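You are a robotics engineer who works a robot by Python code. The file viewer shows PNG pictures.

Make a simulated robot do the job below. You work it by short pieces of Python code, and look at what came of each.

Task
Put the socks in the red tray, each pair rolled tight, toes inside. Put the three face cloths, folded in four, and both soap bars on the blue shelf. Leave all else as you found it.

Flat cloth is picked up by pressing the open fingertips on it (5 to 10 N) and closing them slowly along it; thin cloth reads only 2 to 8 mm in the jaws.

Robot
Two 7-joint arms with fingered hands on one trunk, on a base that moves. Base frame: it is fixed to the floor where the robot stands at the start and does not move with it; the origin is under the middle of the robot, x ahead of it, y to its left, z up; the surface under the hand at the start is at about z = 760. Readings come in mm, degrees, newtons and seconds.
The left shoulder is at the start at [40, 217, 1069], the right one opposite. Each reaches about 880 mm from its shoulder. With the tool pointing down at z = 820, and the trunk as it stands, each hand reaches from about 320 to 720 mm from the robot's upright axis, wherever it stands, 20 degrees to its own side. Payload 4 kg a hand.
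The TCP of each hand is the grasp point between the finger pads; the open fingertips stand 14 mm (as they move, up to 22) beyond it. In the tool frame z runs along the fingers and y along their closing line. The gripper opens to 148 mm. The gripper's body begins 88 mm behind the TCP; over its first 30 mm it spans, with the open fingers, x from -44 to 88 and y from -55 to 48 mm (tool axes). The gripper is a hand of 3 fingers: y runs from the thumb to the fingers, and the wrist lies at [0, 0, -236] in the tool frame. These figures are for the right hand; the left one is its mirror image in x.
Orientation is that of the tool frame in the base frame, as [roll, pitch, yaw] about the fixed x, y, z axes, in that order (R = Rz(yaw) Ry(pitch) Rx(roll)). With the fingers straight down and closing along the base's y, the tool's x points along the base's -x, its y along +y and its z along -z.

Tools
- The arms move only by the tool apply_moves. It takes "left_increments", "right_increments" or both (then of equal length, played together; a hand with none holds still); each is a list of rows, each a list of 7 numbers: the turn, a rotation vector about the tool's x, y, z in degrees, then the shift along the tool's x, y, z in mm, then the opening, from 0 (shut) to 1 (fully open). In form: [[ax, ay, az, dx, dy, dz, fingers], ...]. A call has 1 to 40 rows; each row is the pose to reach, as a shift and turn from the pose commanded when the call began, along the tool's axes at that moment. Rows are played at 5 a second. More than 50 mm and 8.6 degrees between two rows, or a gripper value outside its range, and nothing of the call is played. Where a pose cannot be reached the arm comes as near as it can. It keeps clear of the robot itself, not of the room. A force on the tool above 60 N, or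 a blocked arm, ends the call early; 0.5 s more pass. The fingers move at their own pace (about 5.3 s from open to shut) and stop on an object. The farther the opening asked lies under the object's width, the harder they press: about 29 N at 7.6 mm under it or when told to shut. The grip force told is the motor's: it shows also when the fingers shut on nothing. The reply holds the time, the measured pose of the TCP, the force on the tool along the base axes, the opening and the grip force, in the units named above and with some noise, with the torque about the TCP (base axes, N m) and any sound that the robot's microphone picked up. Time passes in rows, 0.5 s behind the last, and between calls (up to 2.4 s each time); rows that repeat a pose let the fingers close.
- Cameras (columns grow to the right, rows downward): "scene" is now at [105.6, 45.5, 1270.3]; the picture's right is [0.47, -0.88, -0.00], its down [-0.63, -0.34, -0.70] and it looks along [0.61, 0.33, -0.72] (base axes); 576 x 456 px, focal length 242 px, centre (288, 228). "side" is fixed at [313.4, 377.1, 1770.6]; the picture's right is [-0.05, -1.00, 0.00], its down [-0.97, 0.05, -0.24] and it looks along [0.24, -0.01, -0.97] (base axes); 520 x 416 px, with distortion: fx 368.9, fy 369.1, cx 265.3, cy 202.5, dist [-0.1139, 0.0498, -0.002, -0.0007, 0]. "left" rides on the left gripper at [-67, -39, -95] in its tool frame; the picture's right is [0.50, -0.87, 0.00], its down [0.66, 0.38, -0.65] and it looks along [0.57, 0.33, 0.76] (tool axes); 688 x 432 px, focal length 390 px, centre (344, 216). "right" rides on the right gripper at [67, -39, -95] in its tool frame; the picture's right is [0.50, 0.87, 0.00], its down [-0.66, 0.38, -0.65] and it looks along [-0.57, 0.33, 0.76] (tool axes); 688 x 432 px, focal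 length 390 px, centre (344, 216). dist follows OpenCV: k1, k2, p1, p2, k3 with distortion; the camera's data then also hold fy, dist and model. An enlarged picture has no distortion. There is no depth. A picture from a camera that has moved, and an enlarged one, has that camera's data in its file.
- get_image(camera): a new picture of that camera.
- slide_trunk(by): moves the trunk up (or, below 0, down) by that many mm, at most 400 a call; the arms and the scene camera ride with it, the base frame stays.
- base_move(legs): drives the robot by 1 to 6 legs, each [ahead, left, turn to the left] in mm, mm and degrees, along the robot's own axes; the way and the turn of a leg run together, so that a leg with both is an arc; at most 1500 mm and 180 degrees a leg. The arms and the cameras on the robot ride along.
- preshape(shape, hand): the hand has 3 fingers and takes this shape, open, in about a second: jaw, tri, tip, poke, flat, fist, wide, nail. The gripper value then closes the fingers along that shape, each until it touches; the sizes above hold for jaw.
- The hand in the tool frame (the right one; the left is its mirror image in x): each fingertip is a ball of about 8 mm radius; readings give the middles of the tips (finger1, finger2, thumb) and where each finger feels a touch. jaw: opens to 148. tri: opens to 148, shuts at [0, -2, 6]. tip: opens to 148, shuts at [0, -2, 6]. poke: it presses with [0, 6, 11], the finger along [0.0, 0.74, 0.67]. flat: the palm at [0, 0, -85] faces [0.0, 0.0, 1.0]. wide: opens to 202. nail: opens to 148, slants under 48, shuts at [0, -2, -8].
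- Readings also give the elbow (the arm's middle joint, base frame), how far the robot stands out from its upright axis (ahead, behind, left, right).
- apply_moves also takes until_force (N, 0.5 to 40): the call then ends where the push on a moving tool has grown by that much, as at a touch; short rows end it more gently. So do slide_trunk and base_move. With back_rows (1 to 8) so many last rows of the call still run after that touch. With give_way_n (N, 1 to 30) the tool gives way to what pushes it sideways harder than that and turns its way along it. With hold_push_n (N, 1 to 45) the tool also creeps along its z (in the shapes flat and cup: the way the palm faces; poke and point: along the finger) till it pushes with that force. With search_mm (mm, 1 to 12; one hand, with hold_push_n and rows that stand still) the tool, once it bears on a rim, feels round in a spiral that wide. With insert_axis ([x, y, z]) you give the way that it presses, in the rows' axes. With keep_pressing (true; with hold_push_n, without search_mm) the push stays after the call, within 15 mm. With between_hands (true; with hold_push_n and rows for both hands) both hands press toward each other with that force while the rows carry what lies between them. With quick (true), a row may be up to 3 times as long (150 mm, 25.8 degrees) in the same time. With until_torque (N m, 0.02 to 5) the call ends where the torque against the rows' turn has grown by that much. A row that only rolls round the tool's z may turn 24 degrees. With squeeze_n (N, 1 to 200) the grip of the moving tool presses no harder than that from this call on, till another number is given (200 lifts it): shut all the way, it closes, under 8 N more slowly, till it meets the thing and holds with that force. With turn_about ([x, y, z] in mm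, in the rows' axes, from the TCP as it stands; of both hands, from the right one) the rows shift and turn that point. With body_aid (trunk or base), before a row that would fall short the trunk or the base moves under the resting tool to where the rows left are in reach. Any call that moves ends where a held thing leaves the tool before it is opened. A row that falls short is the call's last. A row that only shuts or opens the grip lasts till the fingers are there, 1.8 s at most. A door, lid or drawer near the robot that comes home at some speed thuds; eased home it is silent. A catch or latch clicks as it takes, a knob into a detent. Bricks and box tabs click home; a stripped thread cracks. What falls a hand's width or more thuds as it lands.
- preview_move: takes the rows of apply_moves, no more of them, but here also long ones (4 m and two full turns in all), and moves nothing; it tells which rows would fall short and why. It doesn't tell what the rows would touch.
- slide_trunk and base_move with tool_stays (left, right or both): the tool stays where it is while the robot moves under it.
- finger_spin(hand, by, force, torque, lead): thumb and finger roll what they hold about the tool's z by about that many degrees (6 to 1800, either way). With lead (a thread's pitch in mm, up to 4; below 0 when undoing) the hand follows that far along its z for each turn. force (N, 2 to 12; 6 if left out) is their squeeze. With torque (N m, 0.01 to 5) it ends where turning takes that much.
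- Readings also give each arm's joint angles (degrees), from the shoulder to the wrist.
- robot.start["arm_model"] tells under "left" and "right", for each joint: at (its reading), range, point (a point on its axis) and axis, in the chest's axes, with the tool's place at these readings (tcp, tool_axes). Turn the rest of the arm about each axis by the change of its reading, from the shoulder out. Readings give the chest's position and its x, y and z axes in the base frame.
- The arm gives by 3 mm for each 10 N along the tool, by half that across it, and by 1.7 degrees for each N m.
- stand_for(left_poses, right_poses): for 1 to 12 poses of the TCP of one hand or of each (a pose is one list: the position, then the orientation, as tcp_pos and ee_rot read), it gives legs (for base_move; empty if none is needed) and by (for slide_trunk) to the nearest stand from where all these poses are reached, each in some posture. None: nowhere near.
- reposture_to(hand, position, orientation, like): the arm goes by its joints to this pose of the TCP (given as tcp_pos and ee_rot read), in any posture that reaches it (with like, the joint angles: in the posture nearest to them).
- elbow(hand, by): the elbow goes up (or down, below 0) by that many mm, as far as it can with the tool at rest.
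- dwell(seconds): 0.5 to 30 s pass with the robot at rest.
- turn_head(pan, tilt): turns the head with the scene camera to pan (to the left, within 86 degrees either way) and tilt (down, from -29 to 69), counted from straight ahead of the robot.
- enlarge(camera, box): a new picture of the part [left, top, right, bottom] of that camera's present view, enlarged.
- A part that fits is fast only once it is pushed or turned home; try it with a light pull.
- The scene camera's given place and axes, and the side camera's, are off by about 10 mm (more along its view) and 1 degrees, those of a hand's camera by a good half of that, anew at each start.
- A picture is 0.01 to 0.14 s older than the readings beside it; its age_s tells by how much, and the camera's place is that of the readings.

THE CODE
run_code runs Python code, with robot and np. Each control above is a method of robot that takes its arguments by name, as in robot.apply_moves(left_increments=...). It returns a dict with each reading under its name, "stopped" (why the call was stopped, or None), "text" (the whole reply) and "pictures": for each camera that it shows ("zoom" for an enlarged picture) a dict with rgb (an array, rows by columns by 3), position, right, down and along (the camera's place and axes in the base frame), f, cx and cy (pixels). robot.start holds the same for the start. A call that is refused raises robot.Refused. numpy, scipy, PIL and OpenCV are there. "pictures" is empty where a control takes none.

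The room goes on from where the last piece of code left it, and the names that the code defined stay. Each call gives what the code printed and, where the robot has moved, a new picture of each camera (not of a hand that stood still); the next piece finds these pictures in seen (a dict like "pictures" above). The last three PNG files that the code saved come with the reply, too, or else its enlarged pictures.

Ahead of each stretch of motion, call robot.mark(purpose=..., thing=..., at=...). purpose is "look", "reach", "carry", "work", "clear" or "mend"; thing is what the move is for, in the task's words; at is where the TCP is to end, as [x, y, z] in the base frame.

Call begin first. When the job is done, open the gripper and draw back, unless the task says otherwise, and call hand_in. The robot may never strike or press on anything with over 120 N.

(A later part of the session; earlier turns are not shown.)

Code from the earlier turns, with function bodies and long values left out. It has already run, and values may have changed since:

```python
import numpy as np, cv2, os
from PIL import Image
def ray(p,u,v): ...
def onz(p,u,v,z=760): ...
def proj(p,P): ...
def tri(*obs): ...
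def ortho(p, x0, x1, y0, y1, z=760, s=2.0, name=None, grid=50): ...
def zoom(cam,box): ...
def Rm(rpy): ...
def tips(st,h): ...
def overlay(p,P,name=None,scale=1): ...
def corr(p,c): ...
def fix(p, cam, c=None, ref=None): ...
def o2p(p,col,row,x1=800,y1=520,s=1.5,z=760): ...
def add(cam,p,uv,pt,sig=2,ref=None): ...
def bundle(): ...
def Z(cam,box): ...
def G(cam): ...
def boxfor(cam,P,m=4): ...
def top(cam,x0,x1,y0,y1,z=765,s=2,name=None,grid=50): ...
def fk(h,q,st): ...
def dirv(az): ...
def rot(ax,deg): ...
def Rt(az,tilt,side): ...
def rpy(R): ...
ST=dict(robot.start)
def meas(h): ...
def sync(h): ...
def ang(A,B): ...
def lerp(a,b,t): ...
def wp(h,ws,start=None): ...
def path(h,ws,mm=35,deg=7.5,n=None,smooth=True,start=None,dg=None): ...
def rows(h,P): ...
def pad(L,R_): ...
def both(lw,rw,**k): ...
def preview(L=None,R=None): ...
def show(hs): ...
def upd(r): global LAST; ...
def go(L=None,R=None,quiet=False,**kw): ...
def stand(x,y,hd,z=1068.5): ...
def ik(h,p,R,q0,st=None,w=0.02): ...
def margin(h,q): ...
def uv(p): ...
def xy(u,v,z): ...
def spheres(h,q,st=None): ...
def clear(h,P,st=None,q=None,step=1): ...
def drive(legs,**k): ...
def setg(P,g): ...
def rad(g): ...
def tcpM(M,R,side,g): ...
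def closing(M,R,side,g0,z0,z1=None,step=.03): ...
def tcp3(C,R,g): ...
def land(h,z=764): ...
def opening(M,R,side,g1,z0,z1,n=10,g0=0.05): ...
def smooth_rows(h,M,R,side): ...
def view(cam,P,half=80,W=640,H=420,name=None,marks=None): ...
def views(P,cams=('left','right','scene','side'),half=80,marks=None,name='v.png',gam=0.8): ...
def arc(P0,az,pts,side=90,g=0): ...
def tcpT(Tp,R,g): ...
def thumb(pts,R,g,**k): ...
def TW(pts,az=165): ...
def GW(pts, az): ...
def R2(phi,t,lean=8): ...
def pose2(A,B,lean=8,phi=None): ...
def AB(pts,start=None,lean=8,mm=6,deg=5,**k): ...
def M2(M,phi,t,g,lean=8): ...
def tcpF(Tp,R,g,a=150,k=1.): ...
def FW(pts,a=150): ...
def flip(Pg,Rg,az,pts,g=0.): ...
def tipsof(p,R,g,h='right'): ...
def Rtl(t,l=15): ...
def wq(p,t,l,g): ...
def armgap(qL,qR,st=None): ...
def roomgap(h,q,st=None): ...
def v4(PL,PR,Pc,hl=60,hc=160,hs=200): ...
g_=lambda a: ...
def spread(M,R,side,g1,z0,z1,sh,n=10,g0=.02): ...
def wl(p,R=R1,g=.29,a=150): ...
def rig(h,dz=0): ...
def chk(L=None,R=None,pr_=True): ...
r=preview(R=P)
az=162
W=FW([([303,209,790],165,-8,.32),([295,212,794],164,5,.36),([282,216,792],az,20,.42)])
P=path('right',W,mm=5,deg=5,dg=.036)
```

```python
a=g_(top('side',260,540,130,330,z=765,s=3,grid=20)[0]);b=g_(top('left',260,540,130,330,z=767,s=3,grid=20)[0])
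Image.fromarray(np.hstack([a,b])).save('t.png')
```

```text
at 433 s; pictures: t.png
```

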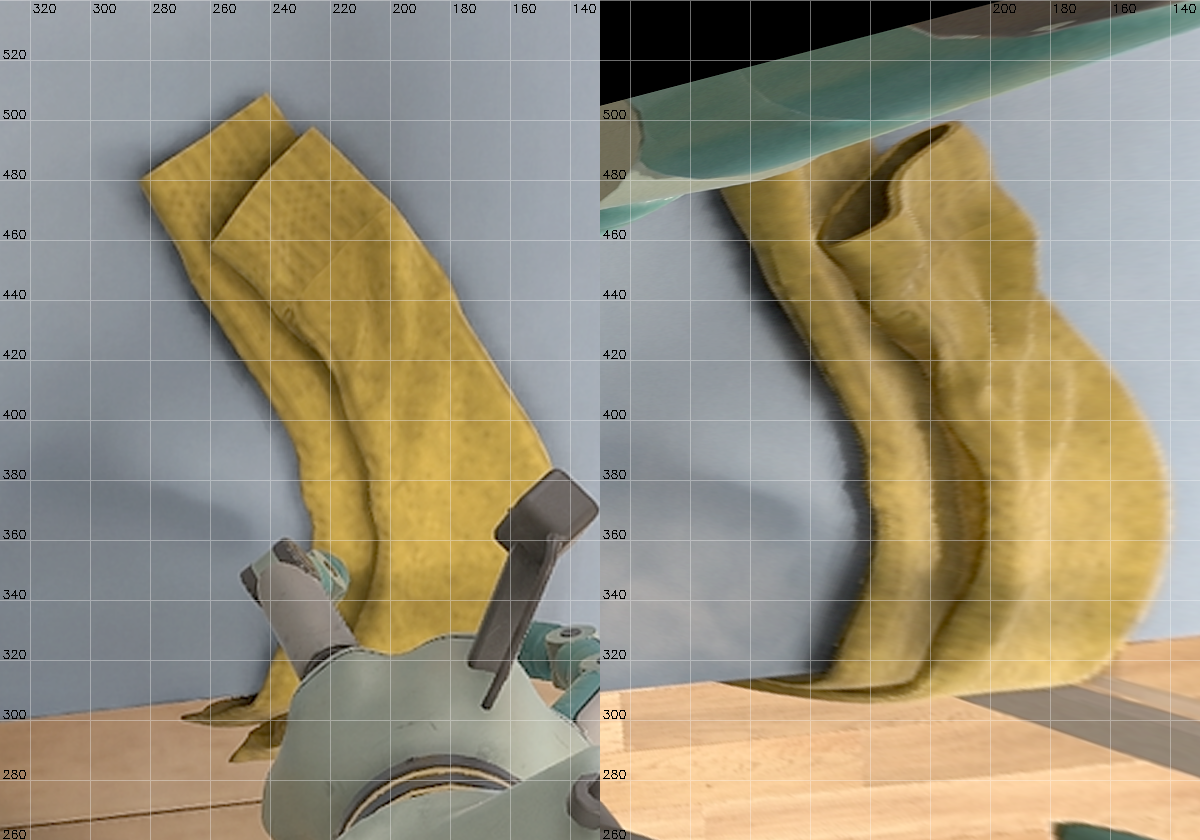

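```python
def PW(M,az,t,g):  # waypoint by the middle of the two front tips (thumb + f1)
    R=Rt(az,t,150);return (tcpM(M,R,-30,g),R,g)
P=path('right',[PW([355,192,810],162,0,.3),PW([372,187,790],162,-22,.16)],mm=10,deg=6,dg=.036)
P+=path('right',[PW([372,187,771],162,-22,.16)],mm=7,start=P[-1])
P+=path('right',[PW([396,186,771],168,-22,.16),PW([416,198,771],180,-22,.16)],mm=6,deg=3,start=P[-1])
for w in P[::3]: print(round(w[2],2),tipsof(*w).round().tolist())
r=preview(R=P);c=chk(R=P)
if 'every row' in r['text']:
    robot.mark(purpose='mend',thing='yellow socks',at=P[-1][0].round().tolist())
    go(R=P)
views([330,205,765],half=90)
Image.fromarray(g_(top('side',260,560,130,330,z=765,s=3,grid=20)[0])).save('t.png')
```

```text
0.39 [[330.0, 167.0, 811.0], [290.0, 213.0, 797.0], [350.0, 227.0, 811.0]]
0.29 [[348.0, 168.0, 807.0], [314.0, 205.0, 808.0], [364.0, 216.0, 807.0]]
0.19 [[362.0, 170.0, 794.0], [338.0, 198.0, 804.0], [374.0, 206.0, 794.0]]
0.16 [[367.0, 171.0, 777.0], [346.0, 196.0, 788.0], [377.0, 203.0, 777.0]]
0.16 [[379.0, 170.0, 771.0], [357.0, 194.0, 782.0], [388.0, 203.0, 771.0]]
0.16 [[398.0, 173.0, 771.0], [374.0, 194.0, 782.0], [404.0, 207.0, 771.0]]
0.16 [[416.0, 181.0, 771.0], [388.0, 198.0, 782.0], [416.0, 215.0, 771.0]]
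every row is in reach
right fingertips at the last pose, as now bent (base frame): [[424.0, 164.0, 768.0], [371.0, 198.0, 789.0], [425.0, 232.0, 767.0]]
arms (181, 'palm', 'wrist2', 0) room (58, 'cam', 'table', 'right', 10) qL [  84.   39.  -82.   85. -102.  106.    8.] qR [  96.   17. -115.   73.  -87.   96.  -32.]
["right joints allow a turn about the tool's z of: [210.0, -140.0]"]
t 437.2
right pos [408.6, 198.5, 781.2] rot [168.6, 18.9, -31.9] F [-0.7, -0.2, 5.4] w 24.4 gF 0.1 q [96.8, 17.2, -116.1, 74.5, -85.6, 95.3, -31.0] err [-0.4  0.5  0.9] 0.0
   tips [[416.8, 181.0, 771.9], [388.1, 197.5, 783.1], [415.5, 215.4, 772.7]] {}
at 438 s; pictures: scene, right, side, v.png, t.png
```

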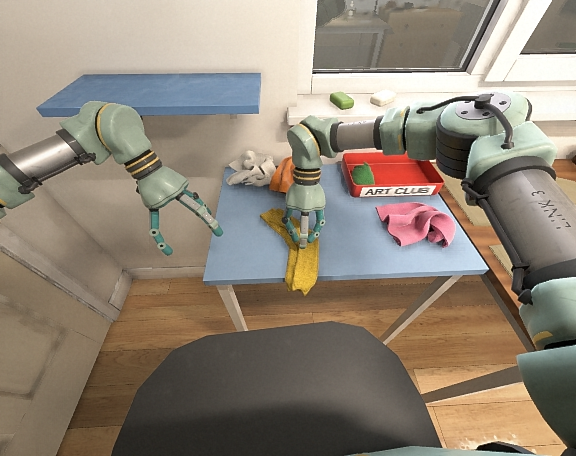

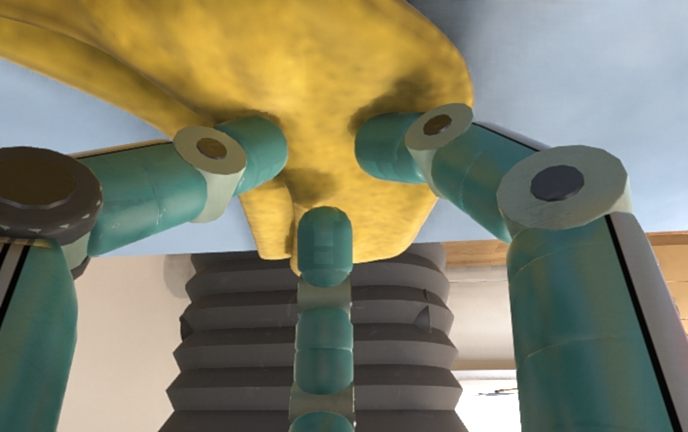

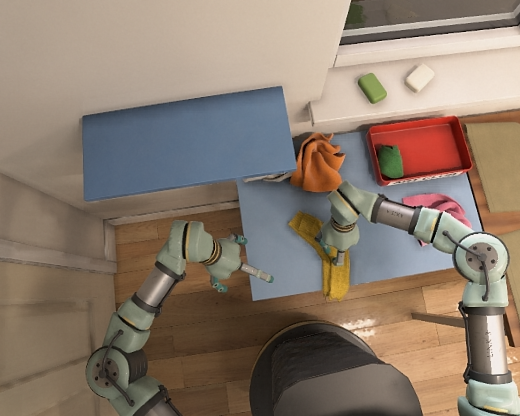

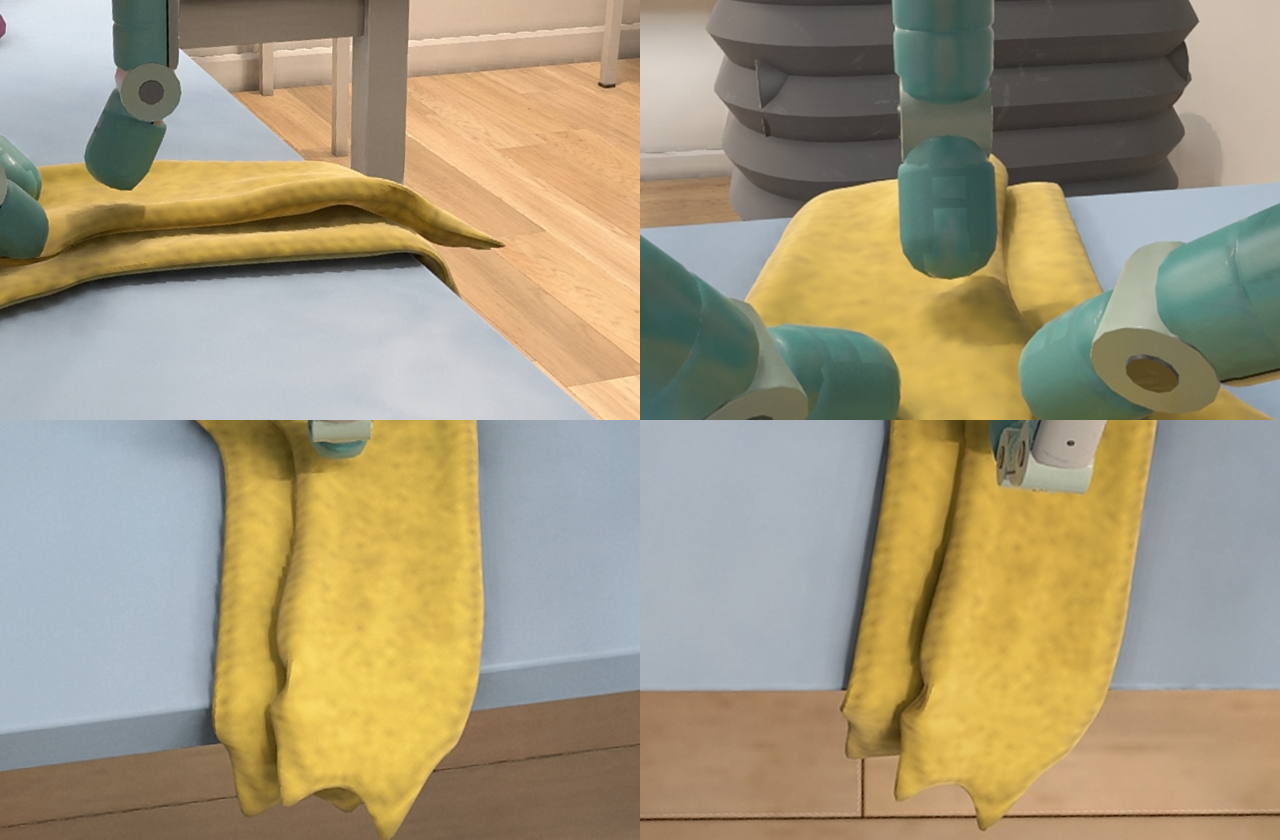

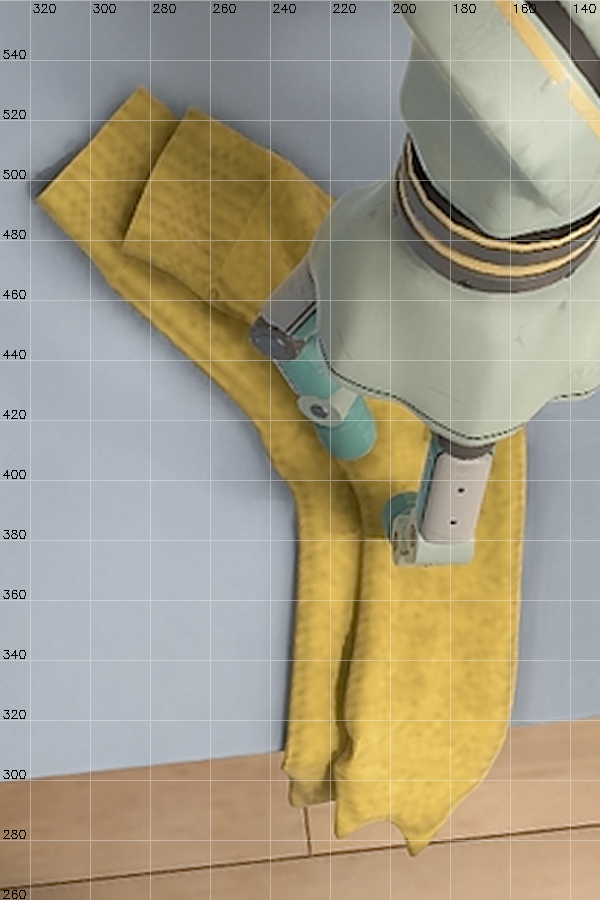

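```python
az=178
P=path('right',[PW([414,198,790],180,-20,.2)],mm=10,dg=.04)
W=FW([([350,203,806],179,8,.36),([290,208,800],az,30,.54),([258,210,765],az,43,.68),([260,211,728],az,43,.8),([276,210,713],az,43,.84),([310,208,713],az,43,.84)])
P+=path('right',W,mm=14,deg=6,dg=.038,start=P[-1])
W=FW([([309,208,729],az,43,.76),([302,207,742],az,43,.66),([300,207,755],az,43,.56),([301,206,764],az,43,.46)])
P+=path('right',W,mm=7,deg=5,dg=.036,start=P[-1])
print(len(P));r=preview(R=P);c=chk(R=P)
if 'every row' in r['text']:
    robot.mark(purpose='reach',thing='yellow socks',at=P[-1][0].round().tolist())
    go(R=P)
views([308,206,768],half=70)
```

```text
33
every row is in reach
right fingertips at the last pose, as now bent (base frame): [[338.0, 187.0, 799.0], [317.0, 205.0, 779.0], [339.0, 222.0, 799.0]]
arms (179, 'palm', 'palm', 5) room (39, 'palm', 'table', 'right', 21) qL [  84.   39.  -82.   85. -102.  106.    8.] qR [ 113.   -6. -137.  138. -159.   98.   75.]
["right joints allow a turn about the tool's z of: [100.0, -260.0]"]
t 444.8
right pos [327.6, 205.2, 796.3] rot [-155.0, -36.1, -40.4] F [1.4, 0.7, -1.3] w 66.1 gF 0.1 q [112.3, -5.4, -136.6, 138.7, -160.5, 99.8, 74.3] err [-0.   0.1 -0.8] 0.1
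   tips [[344.3, 169.8, 804.6], [302.0, 206.7, 765.5], [348.6, 241.1, 806.6]] {}
at 445 s; pictures: scene, right, side, v.png
```

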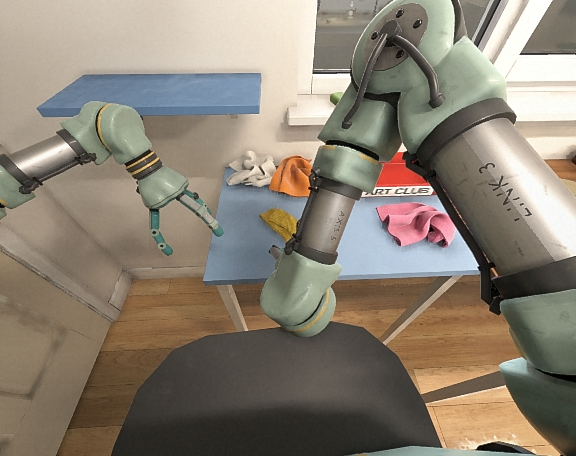

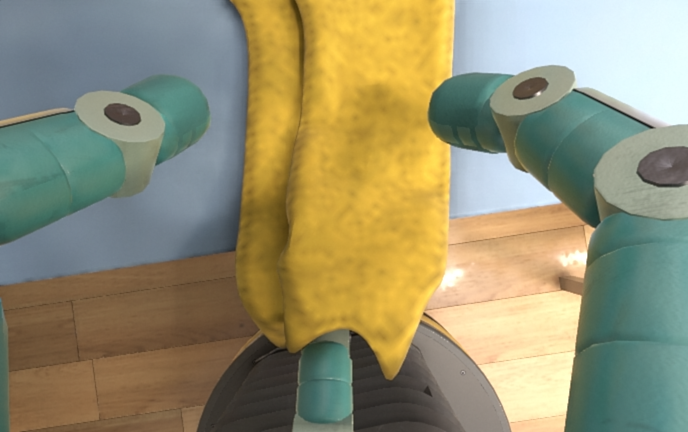

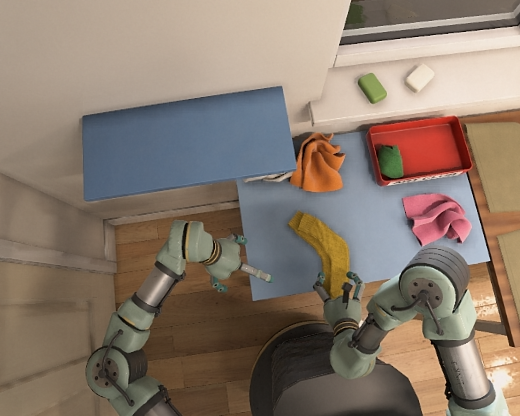

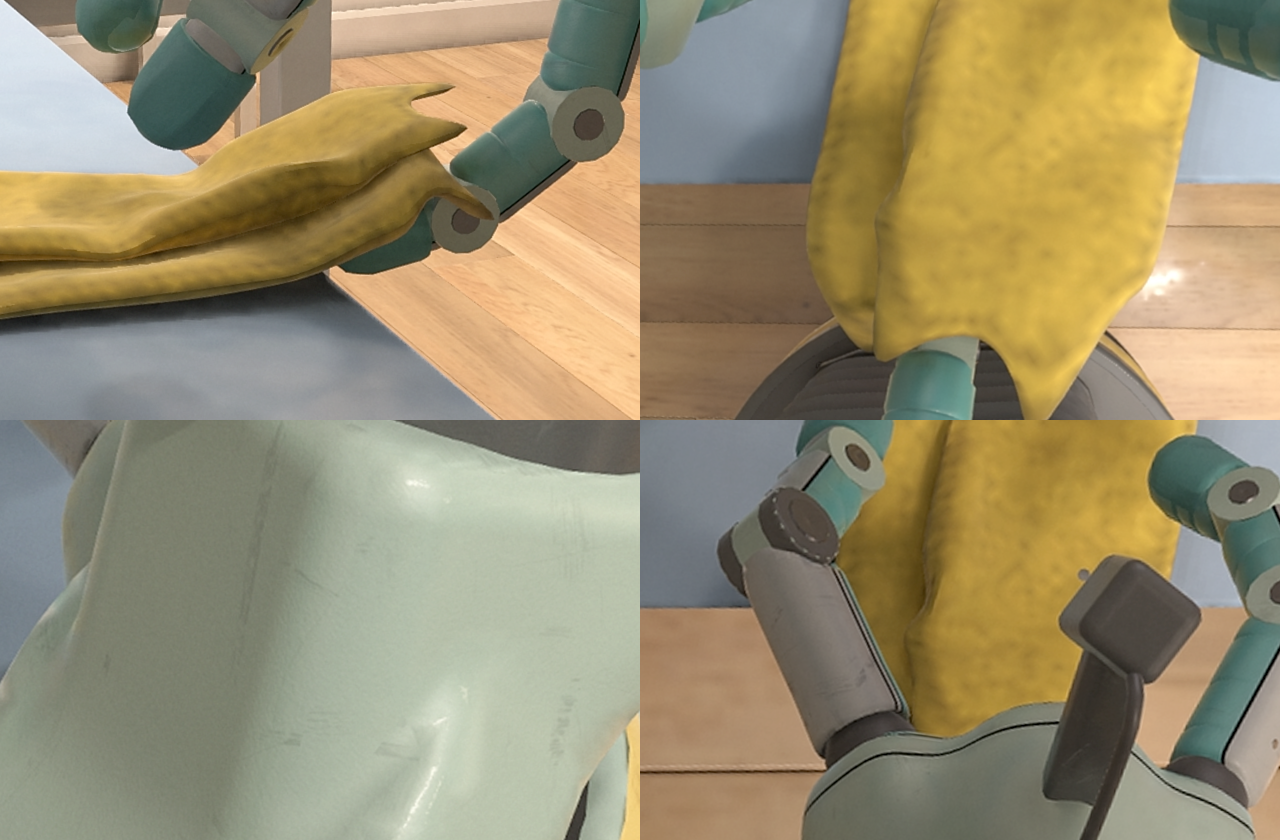

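```python
W=FW([([300,205,767],az,43,.36),([299,204,770],az,43,.22),([299,204,771],az,43,.07)])
P=path('right',W,mm=6,dg=.033)
P+=[[P[-1][0],P[-1][1],0.]]*3
robot.mark(purpose='reach',thing='yellow socks',at=P[-1][0].round().tolist())
go(R=P,squeeze_n=4)
W=[([314,204,798],Rt(az,20,150),0),([329,203,805],Rt(az,-5,150),0),([347,202.5,801],Rt(az,-25,150),0),([363,202,789],Rt(az,-42,150),0)]
P=path('right',W,mm=10,deg=6.5)
r=preview(R=P)
if 'every row' in r['text']:
    robot.mark(purpose='work',thing='yellow socks',at=P[-1][0].round().tolist())
    go(R=P)
views([352,202,775],half=70)
```

```text
['left_mean force: [-0.3, 0.52, 0.37]', 'right_mean force: [1.43, -0.23, -1.53]', "right joints allow a turn about the tool's z of: [100.0, -50.0]"]
t 448.9
right pos [304.1, 203.8, 783.8] rot [-155.0, -36.1, -40.4] F [1.5, -0.3, -1.5] w 12.2 gF 3.9 q [109.8, -9.3, -137.2, 140.8, -162.7, 104.5, 78.0] err [-0.4 -0.  -0.6] 0.1
   tips [[310.1, 194.3, 784.6], [299.5, 204.4, 774.1], [311.8, 213.3, 784.5]] {}
every row is in reach
right fingertips at the last pose, as now bent (base frame): [[364.0, 193.0, 782.0], [352.0, 203.0, 793.0], [364.0, 212.0, 781.0]]
["right joints allow a turn about the tool's z of: [220.0, -120.0]"]
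t 452.3
right pos [363.0, 202.5, 789.2] rot [155.8, 35.6, -40.0] F [-1.7, 0.6, 2.4] w 11.6 gF 4.3 q [94.5, 13.2, -122.6, 64.7, -71.4, 108.7, -45.6] err [0.  0.5 0.2] 0.3
   tips [[364.1, 194.4, 782.7], [352.7, 203.4, 794.2], [365.2, 212.2, 782.5]] {}
at 453 s; pictures: scene, right, side, v.png
```

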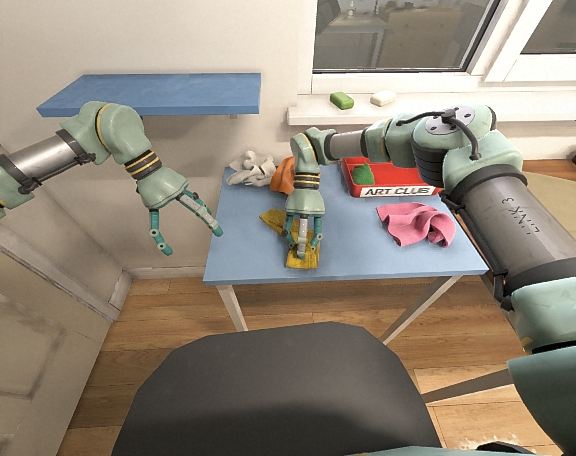

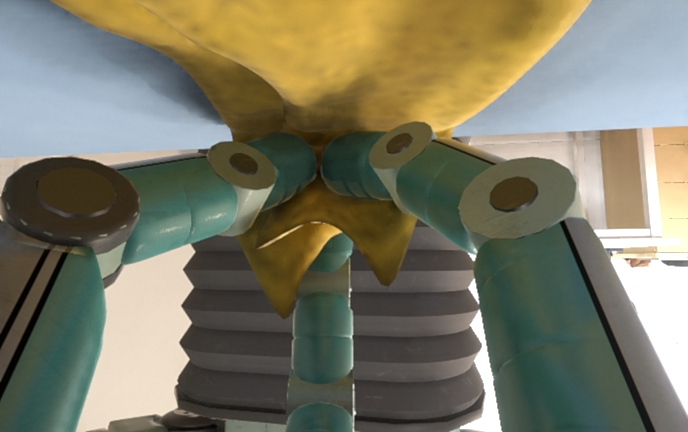

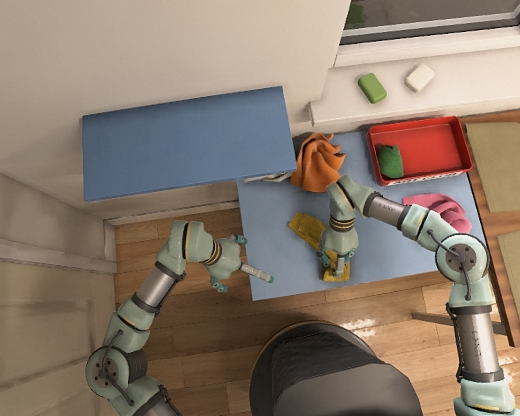

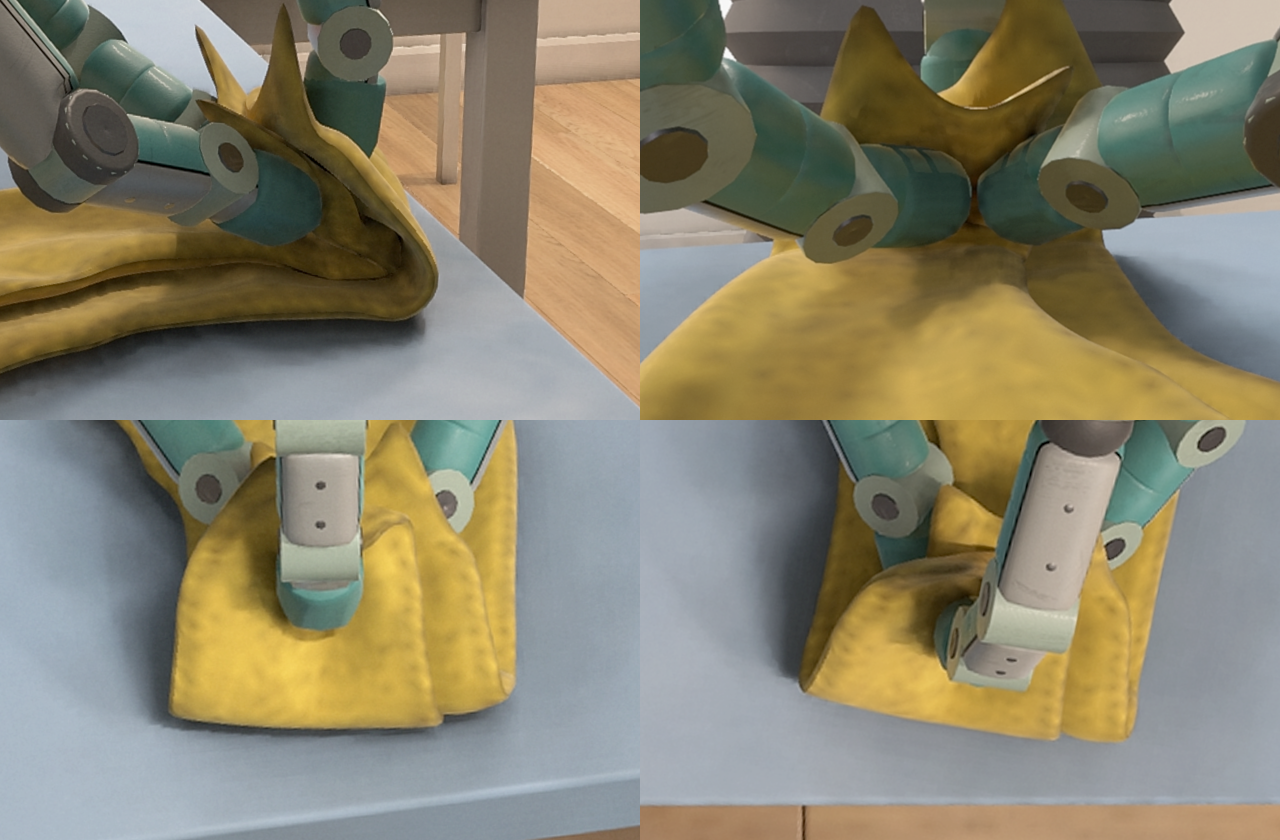

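```python
W=FW([([356,203,797],az,-36,.15),([358,203,798],az,-26,.24),([358,203,794],az,-16,.32),([356,203,786],az,-3,.36),([352,204,778],az,12,.36),([349,205,773.5],az,28,.32),([349,205,773.5],az,36,.24)])
P=path('right',W,mm=5,deg=5.5,dg=.036)
r=preview(R=P)
if 'every row' in r['text']:
    robot.mark(purpose='work',thing='yellow socks',at=P[-1][0].round().tolist())
    go(R=P)
views([355,202,775],half=70)
Image.fromarray(g_(top('right',310,420,145,255,z=778,s=6,grid=10)[0])).save('t.png')
```

```text
every row is in reach
right fingertips at the last pose, as now bent (base frame): [[372.0, 197.0, 793.0], [359.0, 205.0, 783.0], [373.0, 214.0, 793.0]]
["right joints allow a turn about the tool's z of: [130.0, -250.0]"]
t 456.9
right pos [365.7, 204.8, 793.3] rot [-159.9, -30.6, -37.6] F [1.2, 0.4, -0.3] w 37.4 gF 0.0 q [113.7, 3.8, -135.7, 131.4, -151.6, 84.2, 65.2] err [-0.6  0.4 -0.2] 0.1
   tips [[377.1, 185.1, 796.8], [350.2, 205.7, 776.5], [379.8, 225.8, 796.6]] {}
at 457 s; pictures: scene, right, side, v.png, t.png
```

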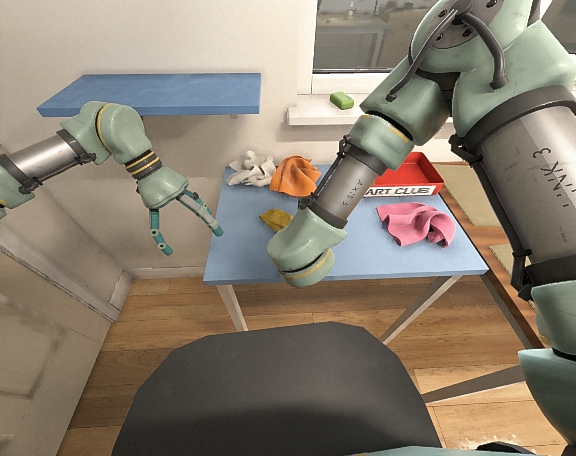

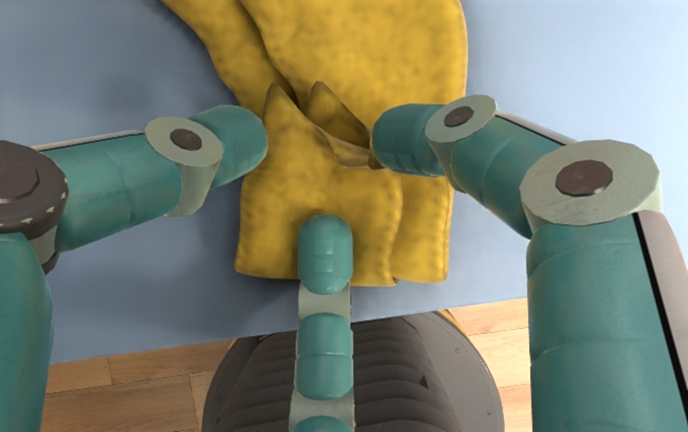

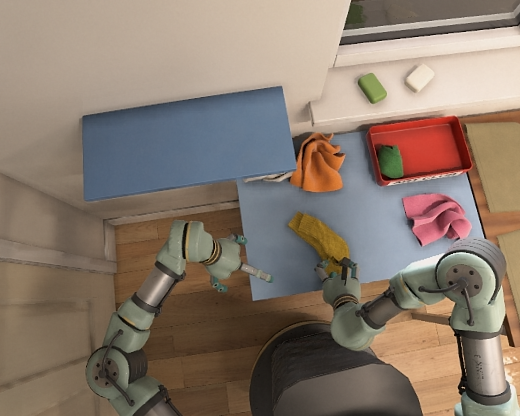

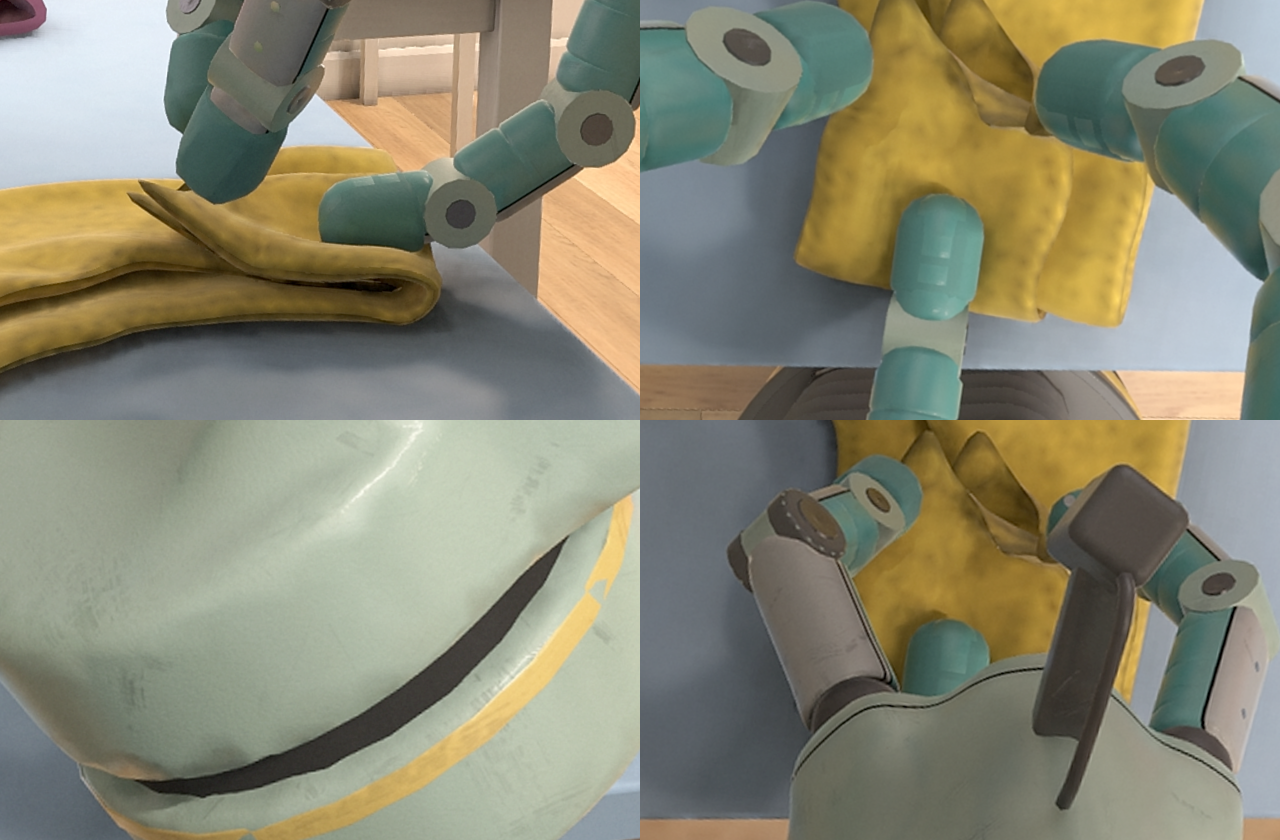

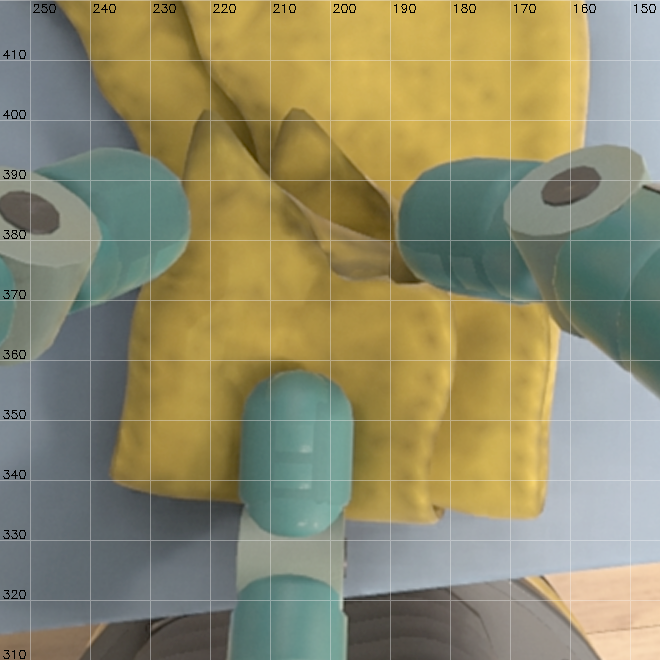

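```python
def TR(T,Rr):
    v=np.array(T,float)-np.array(Rr,float);rd=np.linalg.norm(v)/np.sqrt(3);g=(rd-8)/74
    t=np.degrees(np.arcsin(v[2]/(1.5*rd)));a=np.degrees(np.arctan2(v[1],v[0]))-np.degrees(np.arctan2(.866*rd,1.5*rd*np.cos(np.radians(t))))
    print('az %.0f t %.0f g %.2f'%(180+a,t,g),end=' | ')
    return FW([(Rr,180+a,t,g)])[0]
P=path('right',FW([([353,205.5,781],az,32,.24),([359,206,779],az,30,.24),([359,206,773.5],az,29,.24)]),mm=4,deg=5)
P+=path('right',FW([([315.5,207,773.5],175,26,.24)]),mm=6.5,start=P[-1])
W=[TR([348,222,788],[313,206,783]),TR([336,219,787],[295,201,787]),TR([333,218,787],[276,196,778])]
P+=path('right',W,mm=6,deg=5,dg=.036,start=P[-1])
for w in P[-9:]: print(round(w[2],2),tipsof(*w).round().tolist())
r=preview(R=P)
if 'every row' in r['text']:
    robot.mark(purpose='work',thing='yellow socks',at=P[-1][0].round().tolist())
    go(R=P)
views([315,202,775],half=70)
```

```text
az 174 t 9 g 0.19 | az 174 t 0 g 0.24 | az 171 t 10 g 0.37 | 0.22 [[346.0, 183.0, 789.0], [314.0, 207.0, 779.0], [350.0, 224.0, 789.0]]
0.21 [[345.0, 183.0, 788.0], [313.0, 206.0, 781.0], [349.0, 223.0, 788.0]]
0.21 [[342.0, 182.0, 788.0], [310.0, 205.0, 783.0], [346.0, 222.0, 788.0]]
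0.22 [[337.0, 179.0, 788.0], [303.0, 203.0, 785.0], [342.0, 220.0, 788.0]]
0.24 [[333.0, 175.0, 787.0], [297.0, 201.0, 786.0], [338.0, 219.0, 787.0]]
0.28 [[330.0, 170.0, 787.0], [290.0, 200.0, 785.0], [336.0, 219.0, 787.0]]
0.31 [[327.0, 166.0, 787.0], [285.0, 198.0, 783.0], [334.0, 219.0, 787.0]]
0.34 [[325.0, 161.0, 787.0], [281.0, 197.0, 780.0], [334.0, 218.0, 787.0]]
0.37 [[323.0, 157.0, 787.0], [276.0, 196.0, 778.0], [333.0, 218.0, 787.0]]
every row is in reach
right fingertips at the last pose, as now bent (base frame): [[319.0, 167.0, 786.0], [287.0, 194.0, 781.0], [327.0, 211.0, 786.0]]
["right joints allow a turn about the tool's z of: [170.0, -230.0]"]
t 462.3
right pos [309.3, 191.0, 789.9] rot [-174.9, -8.3, -39.8] F [0.5, 0.1, 0.1] w 55.1 gF 0.0 q [111.9, 16.4, -125.8, 127.4, -118.8, 70.6, 49.2] err [-0.4  0.5 -0. ] 0.3
   tips [[321.5, 157.7, 786.8], [275.1, 196.5, 777.7], [332.2, 217.3, 787.0]] {}
at 462 s; pictures: scene, right, side, v.png
```

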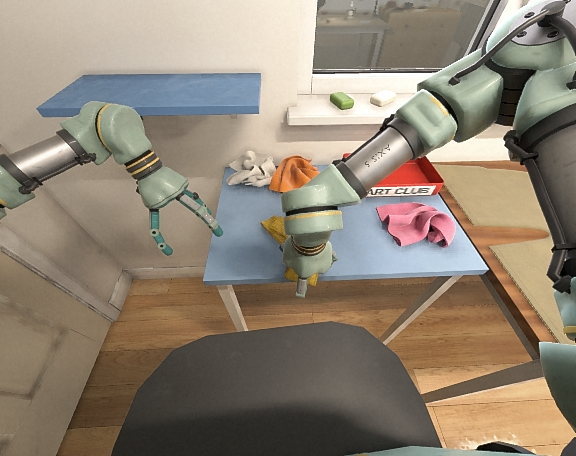

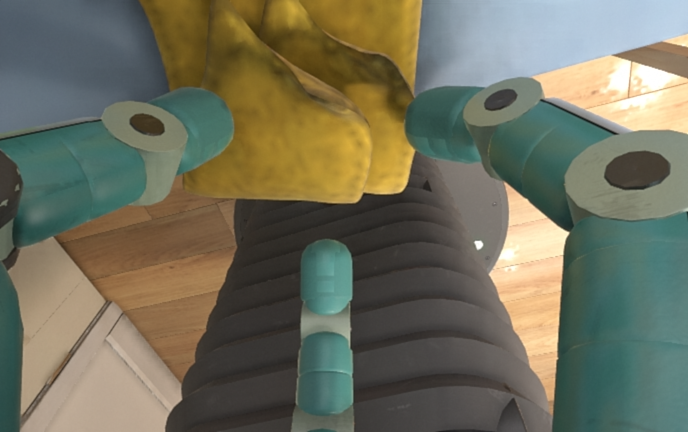

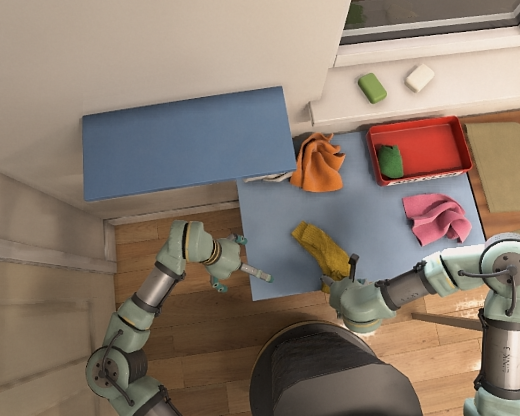

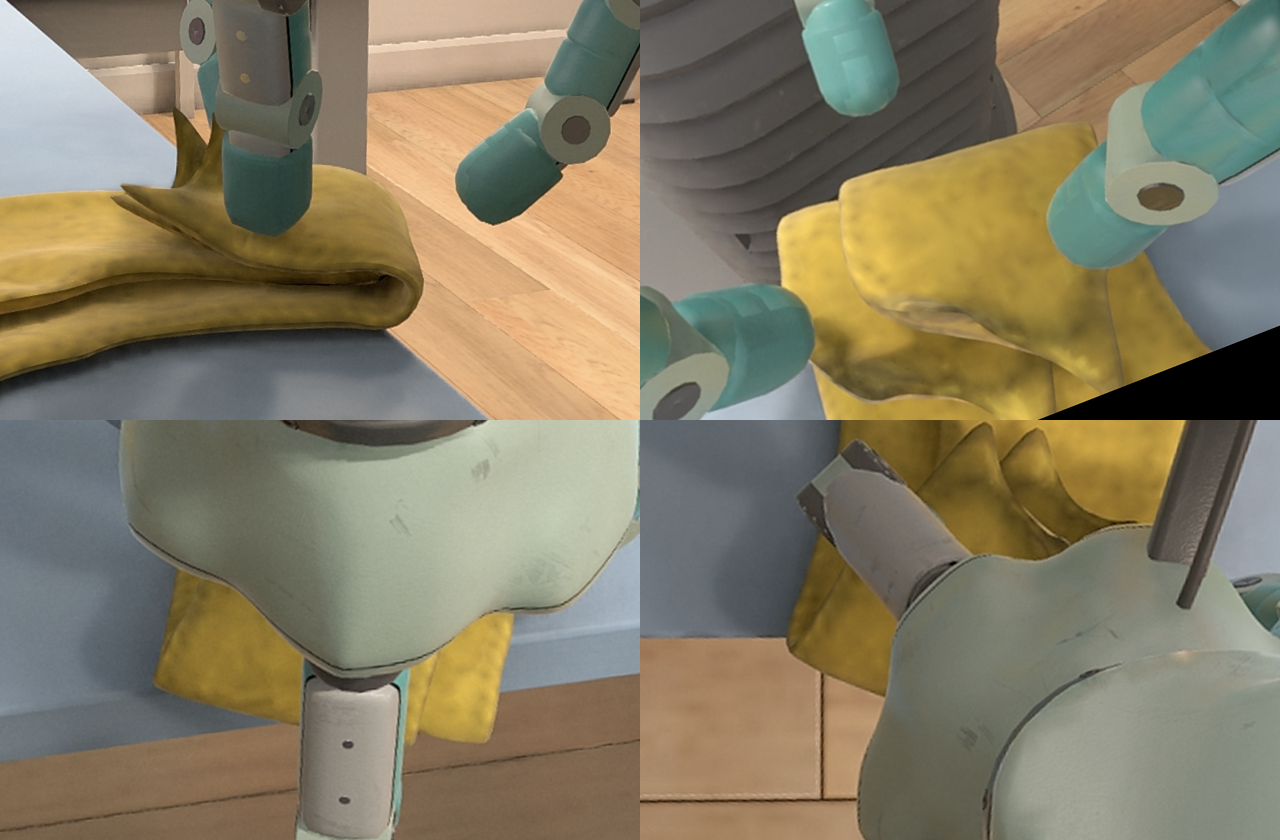

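```python
print(ST['t'],tips(ST,'right').round(1))
a=g_(top('right',270,390,140,260,z=772,s=5,grid=10)[0]);b=g_(top('scene',270,390,140,260,z=770,s=5,grid=10)[0])
Image.fromarray(np.hstack([a,b])).save('t.png')
```

```text
462.3 [[321.5 157.7 786.8]
 [275.1 196.5 777.7]
 [332.2 217.3 787. ]]
at 462 s; pictures: t.png
```

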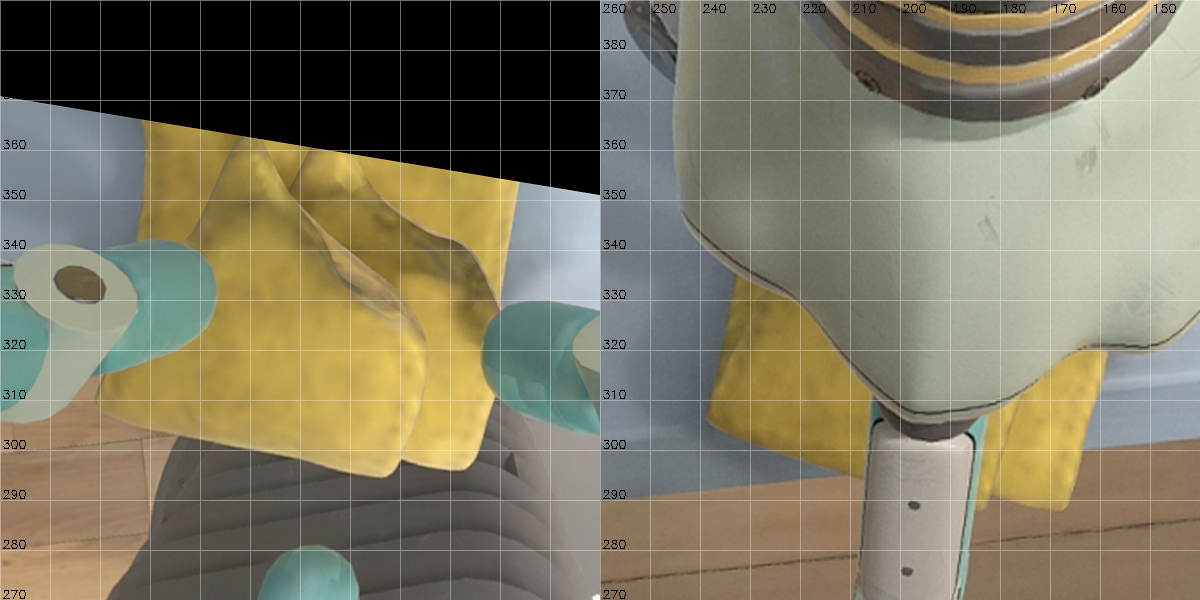

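```python
W=[TR([333,217,787],[277,195,762]),TR([335,216,787],[284,195,750]),TR([340,216,785],[302,196,749]),TR([335,214,790],[304,197,760]),TR([330,212,793],[308,198,770])]
az=168
W+=FW([([310,199,774],az,43,.08)])
P=path('right',W,mm=6,deg=5,dg=.033)
P+=[[P[-1][0],P[-1][1],0.]]*3
print()
for w in P[::2]: print(round(w[2],2),tipsof(*w).round().tolist())
r=preview(R=P)
if 'every row' in r['text']:
    robot.mark(purpose='reach',thing='yellow socks',at=P[-1][0].round().tolist())
    go(R=P,squeeze_n=4)
views([325,200,778],half=70)
```

```text
az 169 t 26 g 0.40 | az 165 t 40 g 0.41 | az 167 t 48 g 0.33 | az 168 t 48 g 0.25 | az 171 t 50 g 0.16 | 
0.38 [[322.0, 156.0, 787.0], [276.0, 196.0, 773.0], [333.0, 218.0, 787.0]]
0.4 [[321.0, 154.0, 787.0], [277.0, 195.0, 764.0], [333.0, 217.0, 787.0]]
0.41 [[319.0, 152.0, 787.0], [281.0, 195.0, 755.0], [334.0, 216.0, 787.0]]
0.37 [[322.0, 156.0, 786.0], [292.0, 195.0, 749.0], [337.0, 216.0, 786.0]]
0.31 [[327.0, 163.0, 787.0], [302.0, 196.0, 752.0], [338.0, 215.0, 787.0]]
0.24 [[325.0, 170.0, 790.0], [305.0, 197.0, 761.0], [334.0, 214.0, 790.0]]
0.18 [[324.0, 176.0, 792.0], [307.0, 198.0, 768.0], [331.0, 212.0, 792.0]]
0.11 [[323.0, 182.0, 790.0], [309.0, 199.0, 773.0], [329.0, 209.0, 790.0]]
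0.0 [[321.0, 189.0, 786.0], [314.0, 198.0, 778.0], [324.0, 203.0, 786.0]]
0.0 [[321.0, 189.0, 786.0], [314.0, 198.0, 778.0], [324.0, 203.0, 786.0]]
every row is in reach
right fingertips at the last pose, as now bent (base frame): [[325.0, 164.0, 795.0], [294.0, 202.0, 759.0], [338.0, 224.0, 795.0]]
['left_mean force: [-0.43, 0.4, 0.14]', 'right_mean force: [1.25, -0.54, -1.41]', "right joints allow a turn about the tool's z of: [110.0, -60.0]"]
t 466.6
right pos [315.6, 198.0, 787.6] rot [-155.1, -36.1, -50.3] F [1.3, -0.6, -1.5] w 13.6 gF 4.3 q [112.0, -10.3, -136.3, 135.9, -151.5, 99.8, 82.7] err [-0.4  0.3 -0.3] 0.1
   tips [[319.8, 185.5, 789.0], [310.6, 199.0, 776.4], [325.4, 206.2, 787.8]] {}
at 467 s; pictures: scene, right, side, v.png
```

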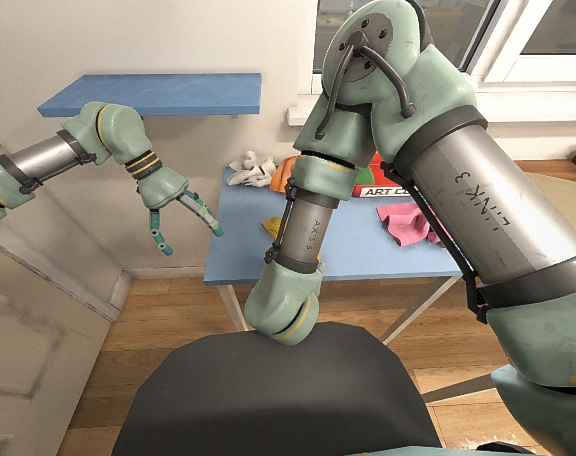

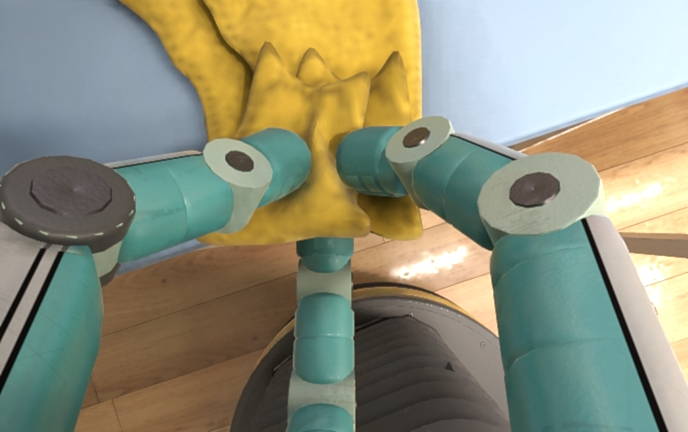

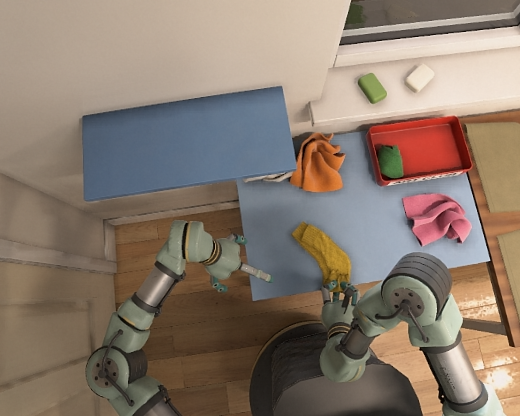

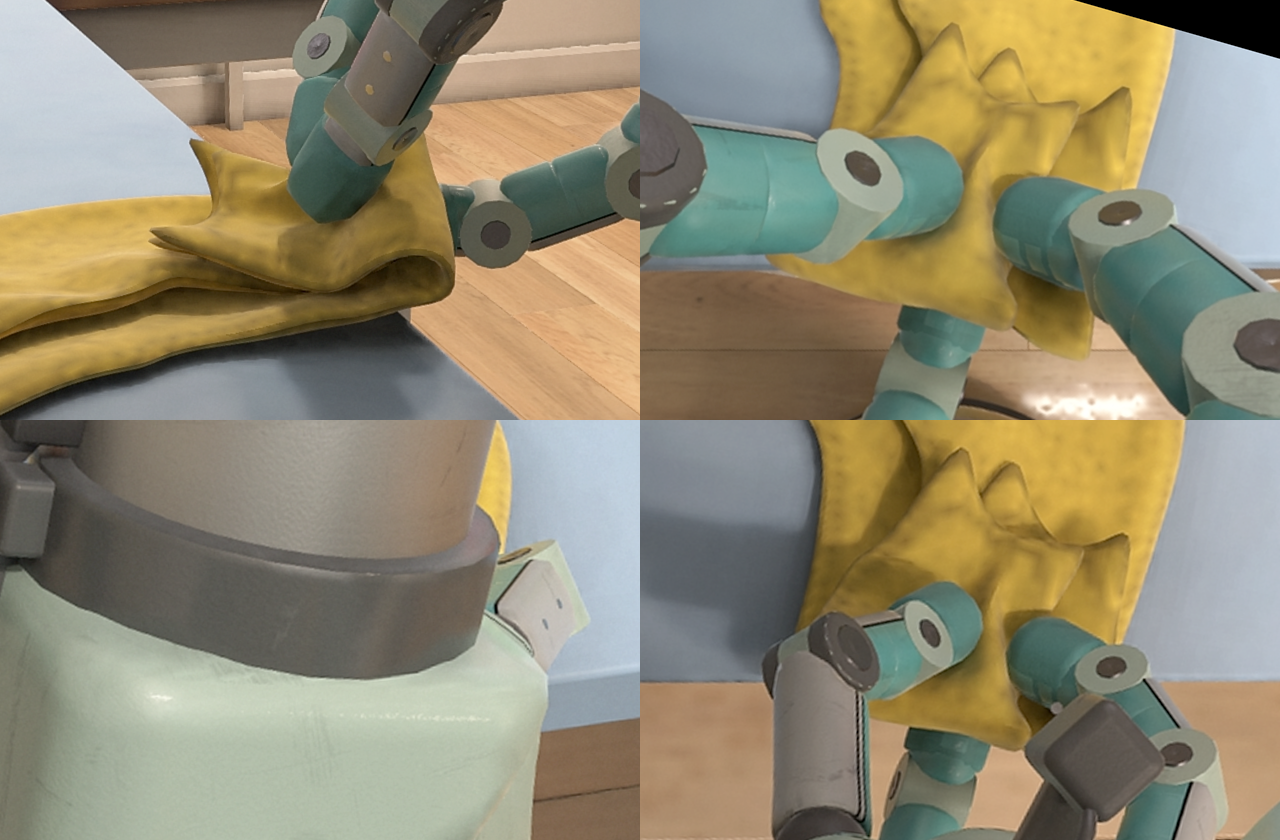

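```python
W=[([323,196.5,802],Rt(az,20,150),0),([334,195,811],Rt(az+1,-8,150),0),([344,193.5,809],Rt(az+2,-33,150),0),([352,192.5,800],Rt(az+3,-42,150),0),([356,192,793],Rt(az+3,-42,150),0)]
P=path('right',W,mm=8,deg=6.5)
r=preview(R=P)
if 'every row' in r['text']:
    robot.mark(purpose='work',thing='yellow socks',at=P[-1][0].round().tolist())
    go(R=P)
views([350,195,778],half=70)
```

```text
every row is in reach
right fingertips at the last pose, as now bent (base frame): [[356.0, 180.0, 785.0], [344.0, 194.0, 797.0], [358.0, 202.0, 785.0]]
["right joints allow a turn about the tool's z of: [220.0, -130.0]"]
t 470.1
right pos [355.5, 191.8, 793.5] rot [155.7, 35.5, -46.9] F [-0.8, 0.3, 2.8] w 13.6 gF 3.6 q [94.4, 19.2, -119.2, 71.8, -70.4, 103.2, -35.0] err [-0.5 -0.2  0.5] 0.1
   tips [[356.1, 179.6, 786.0], [344.1, 193.6, 797.6], [358.0, 201.6, 785.7]] {}
at 470 s; pictures: scene, right, side, v.png
```

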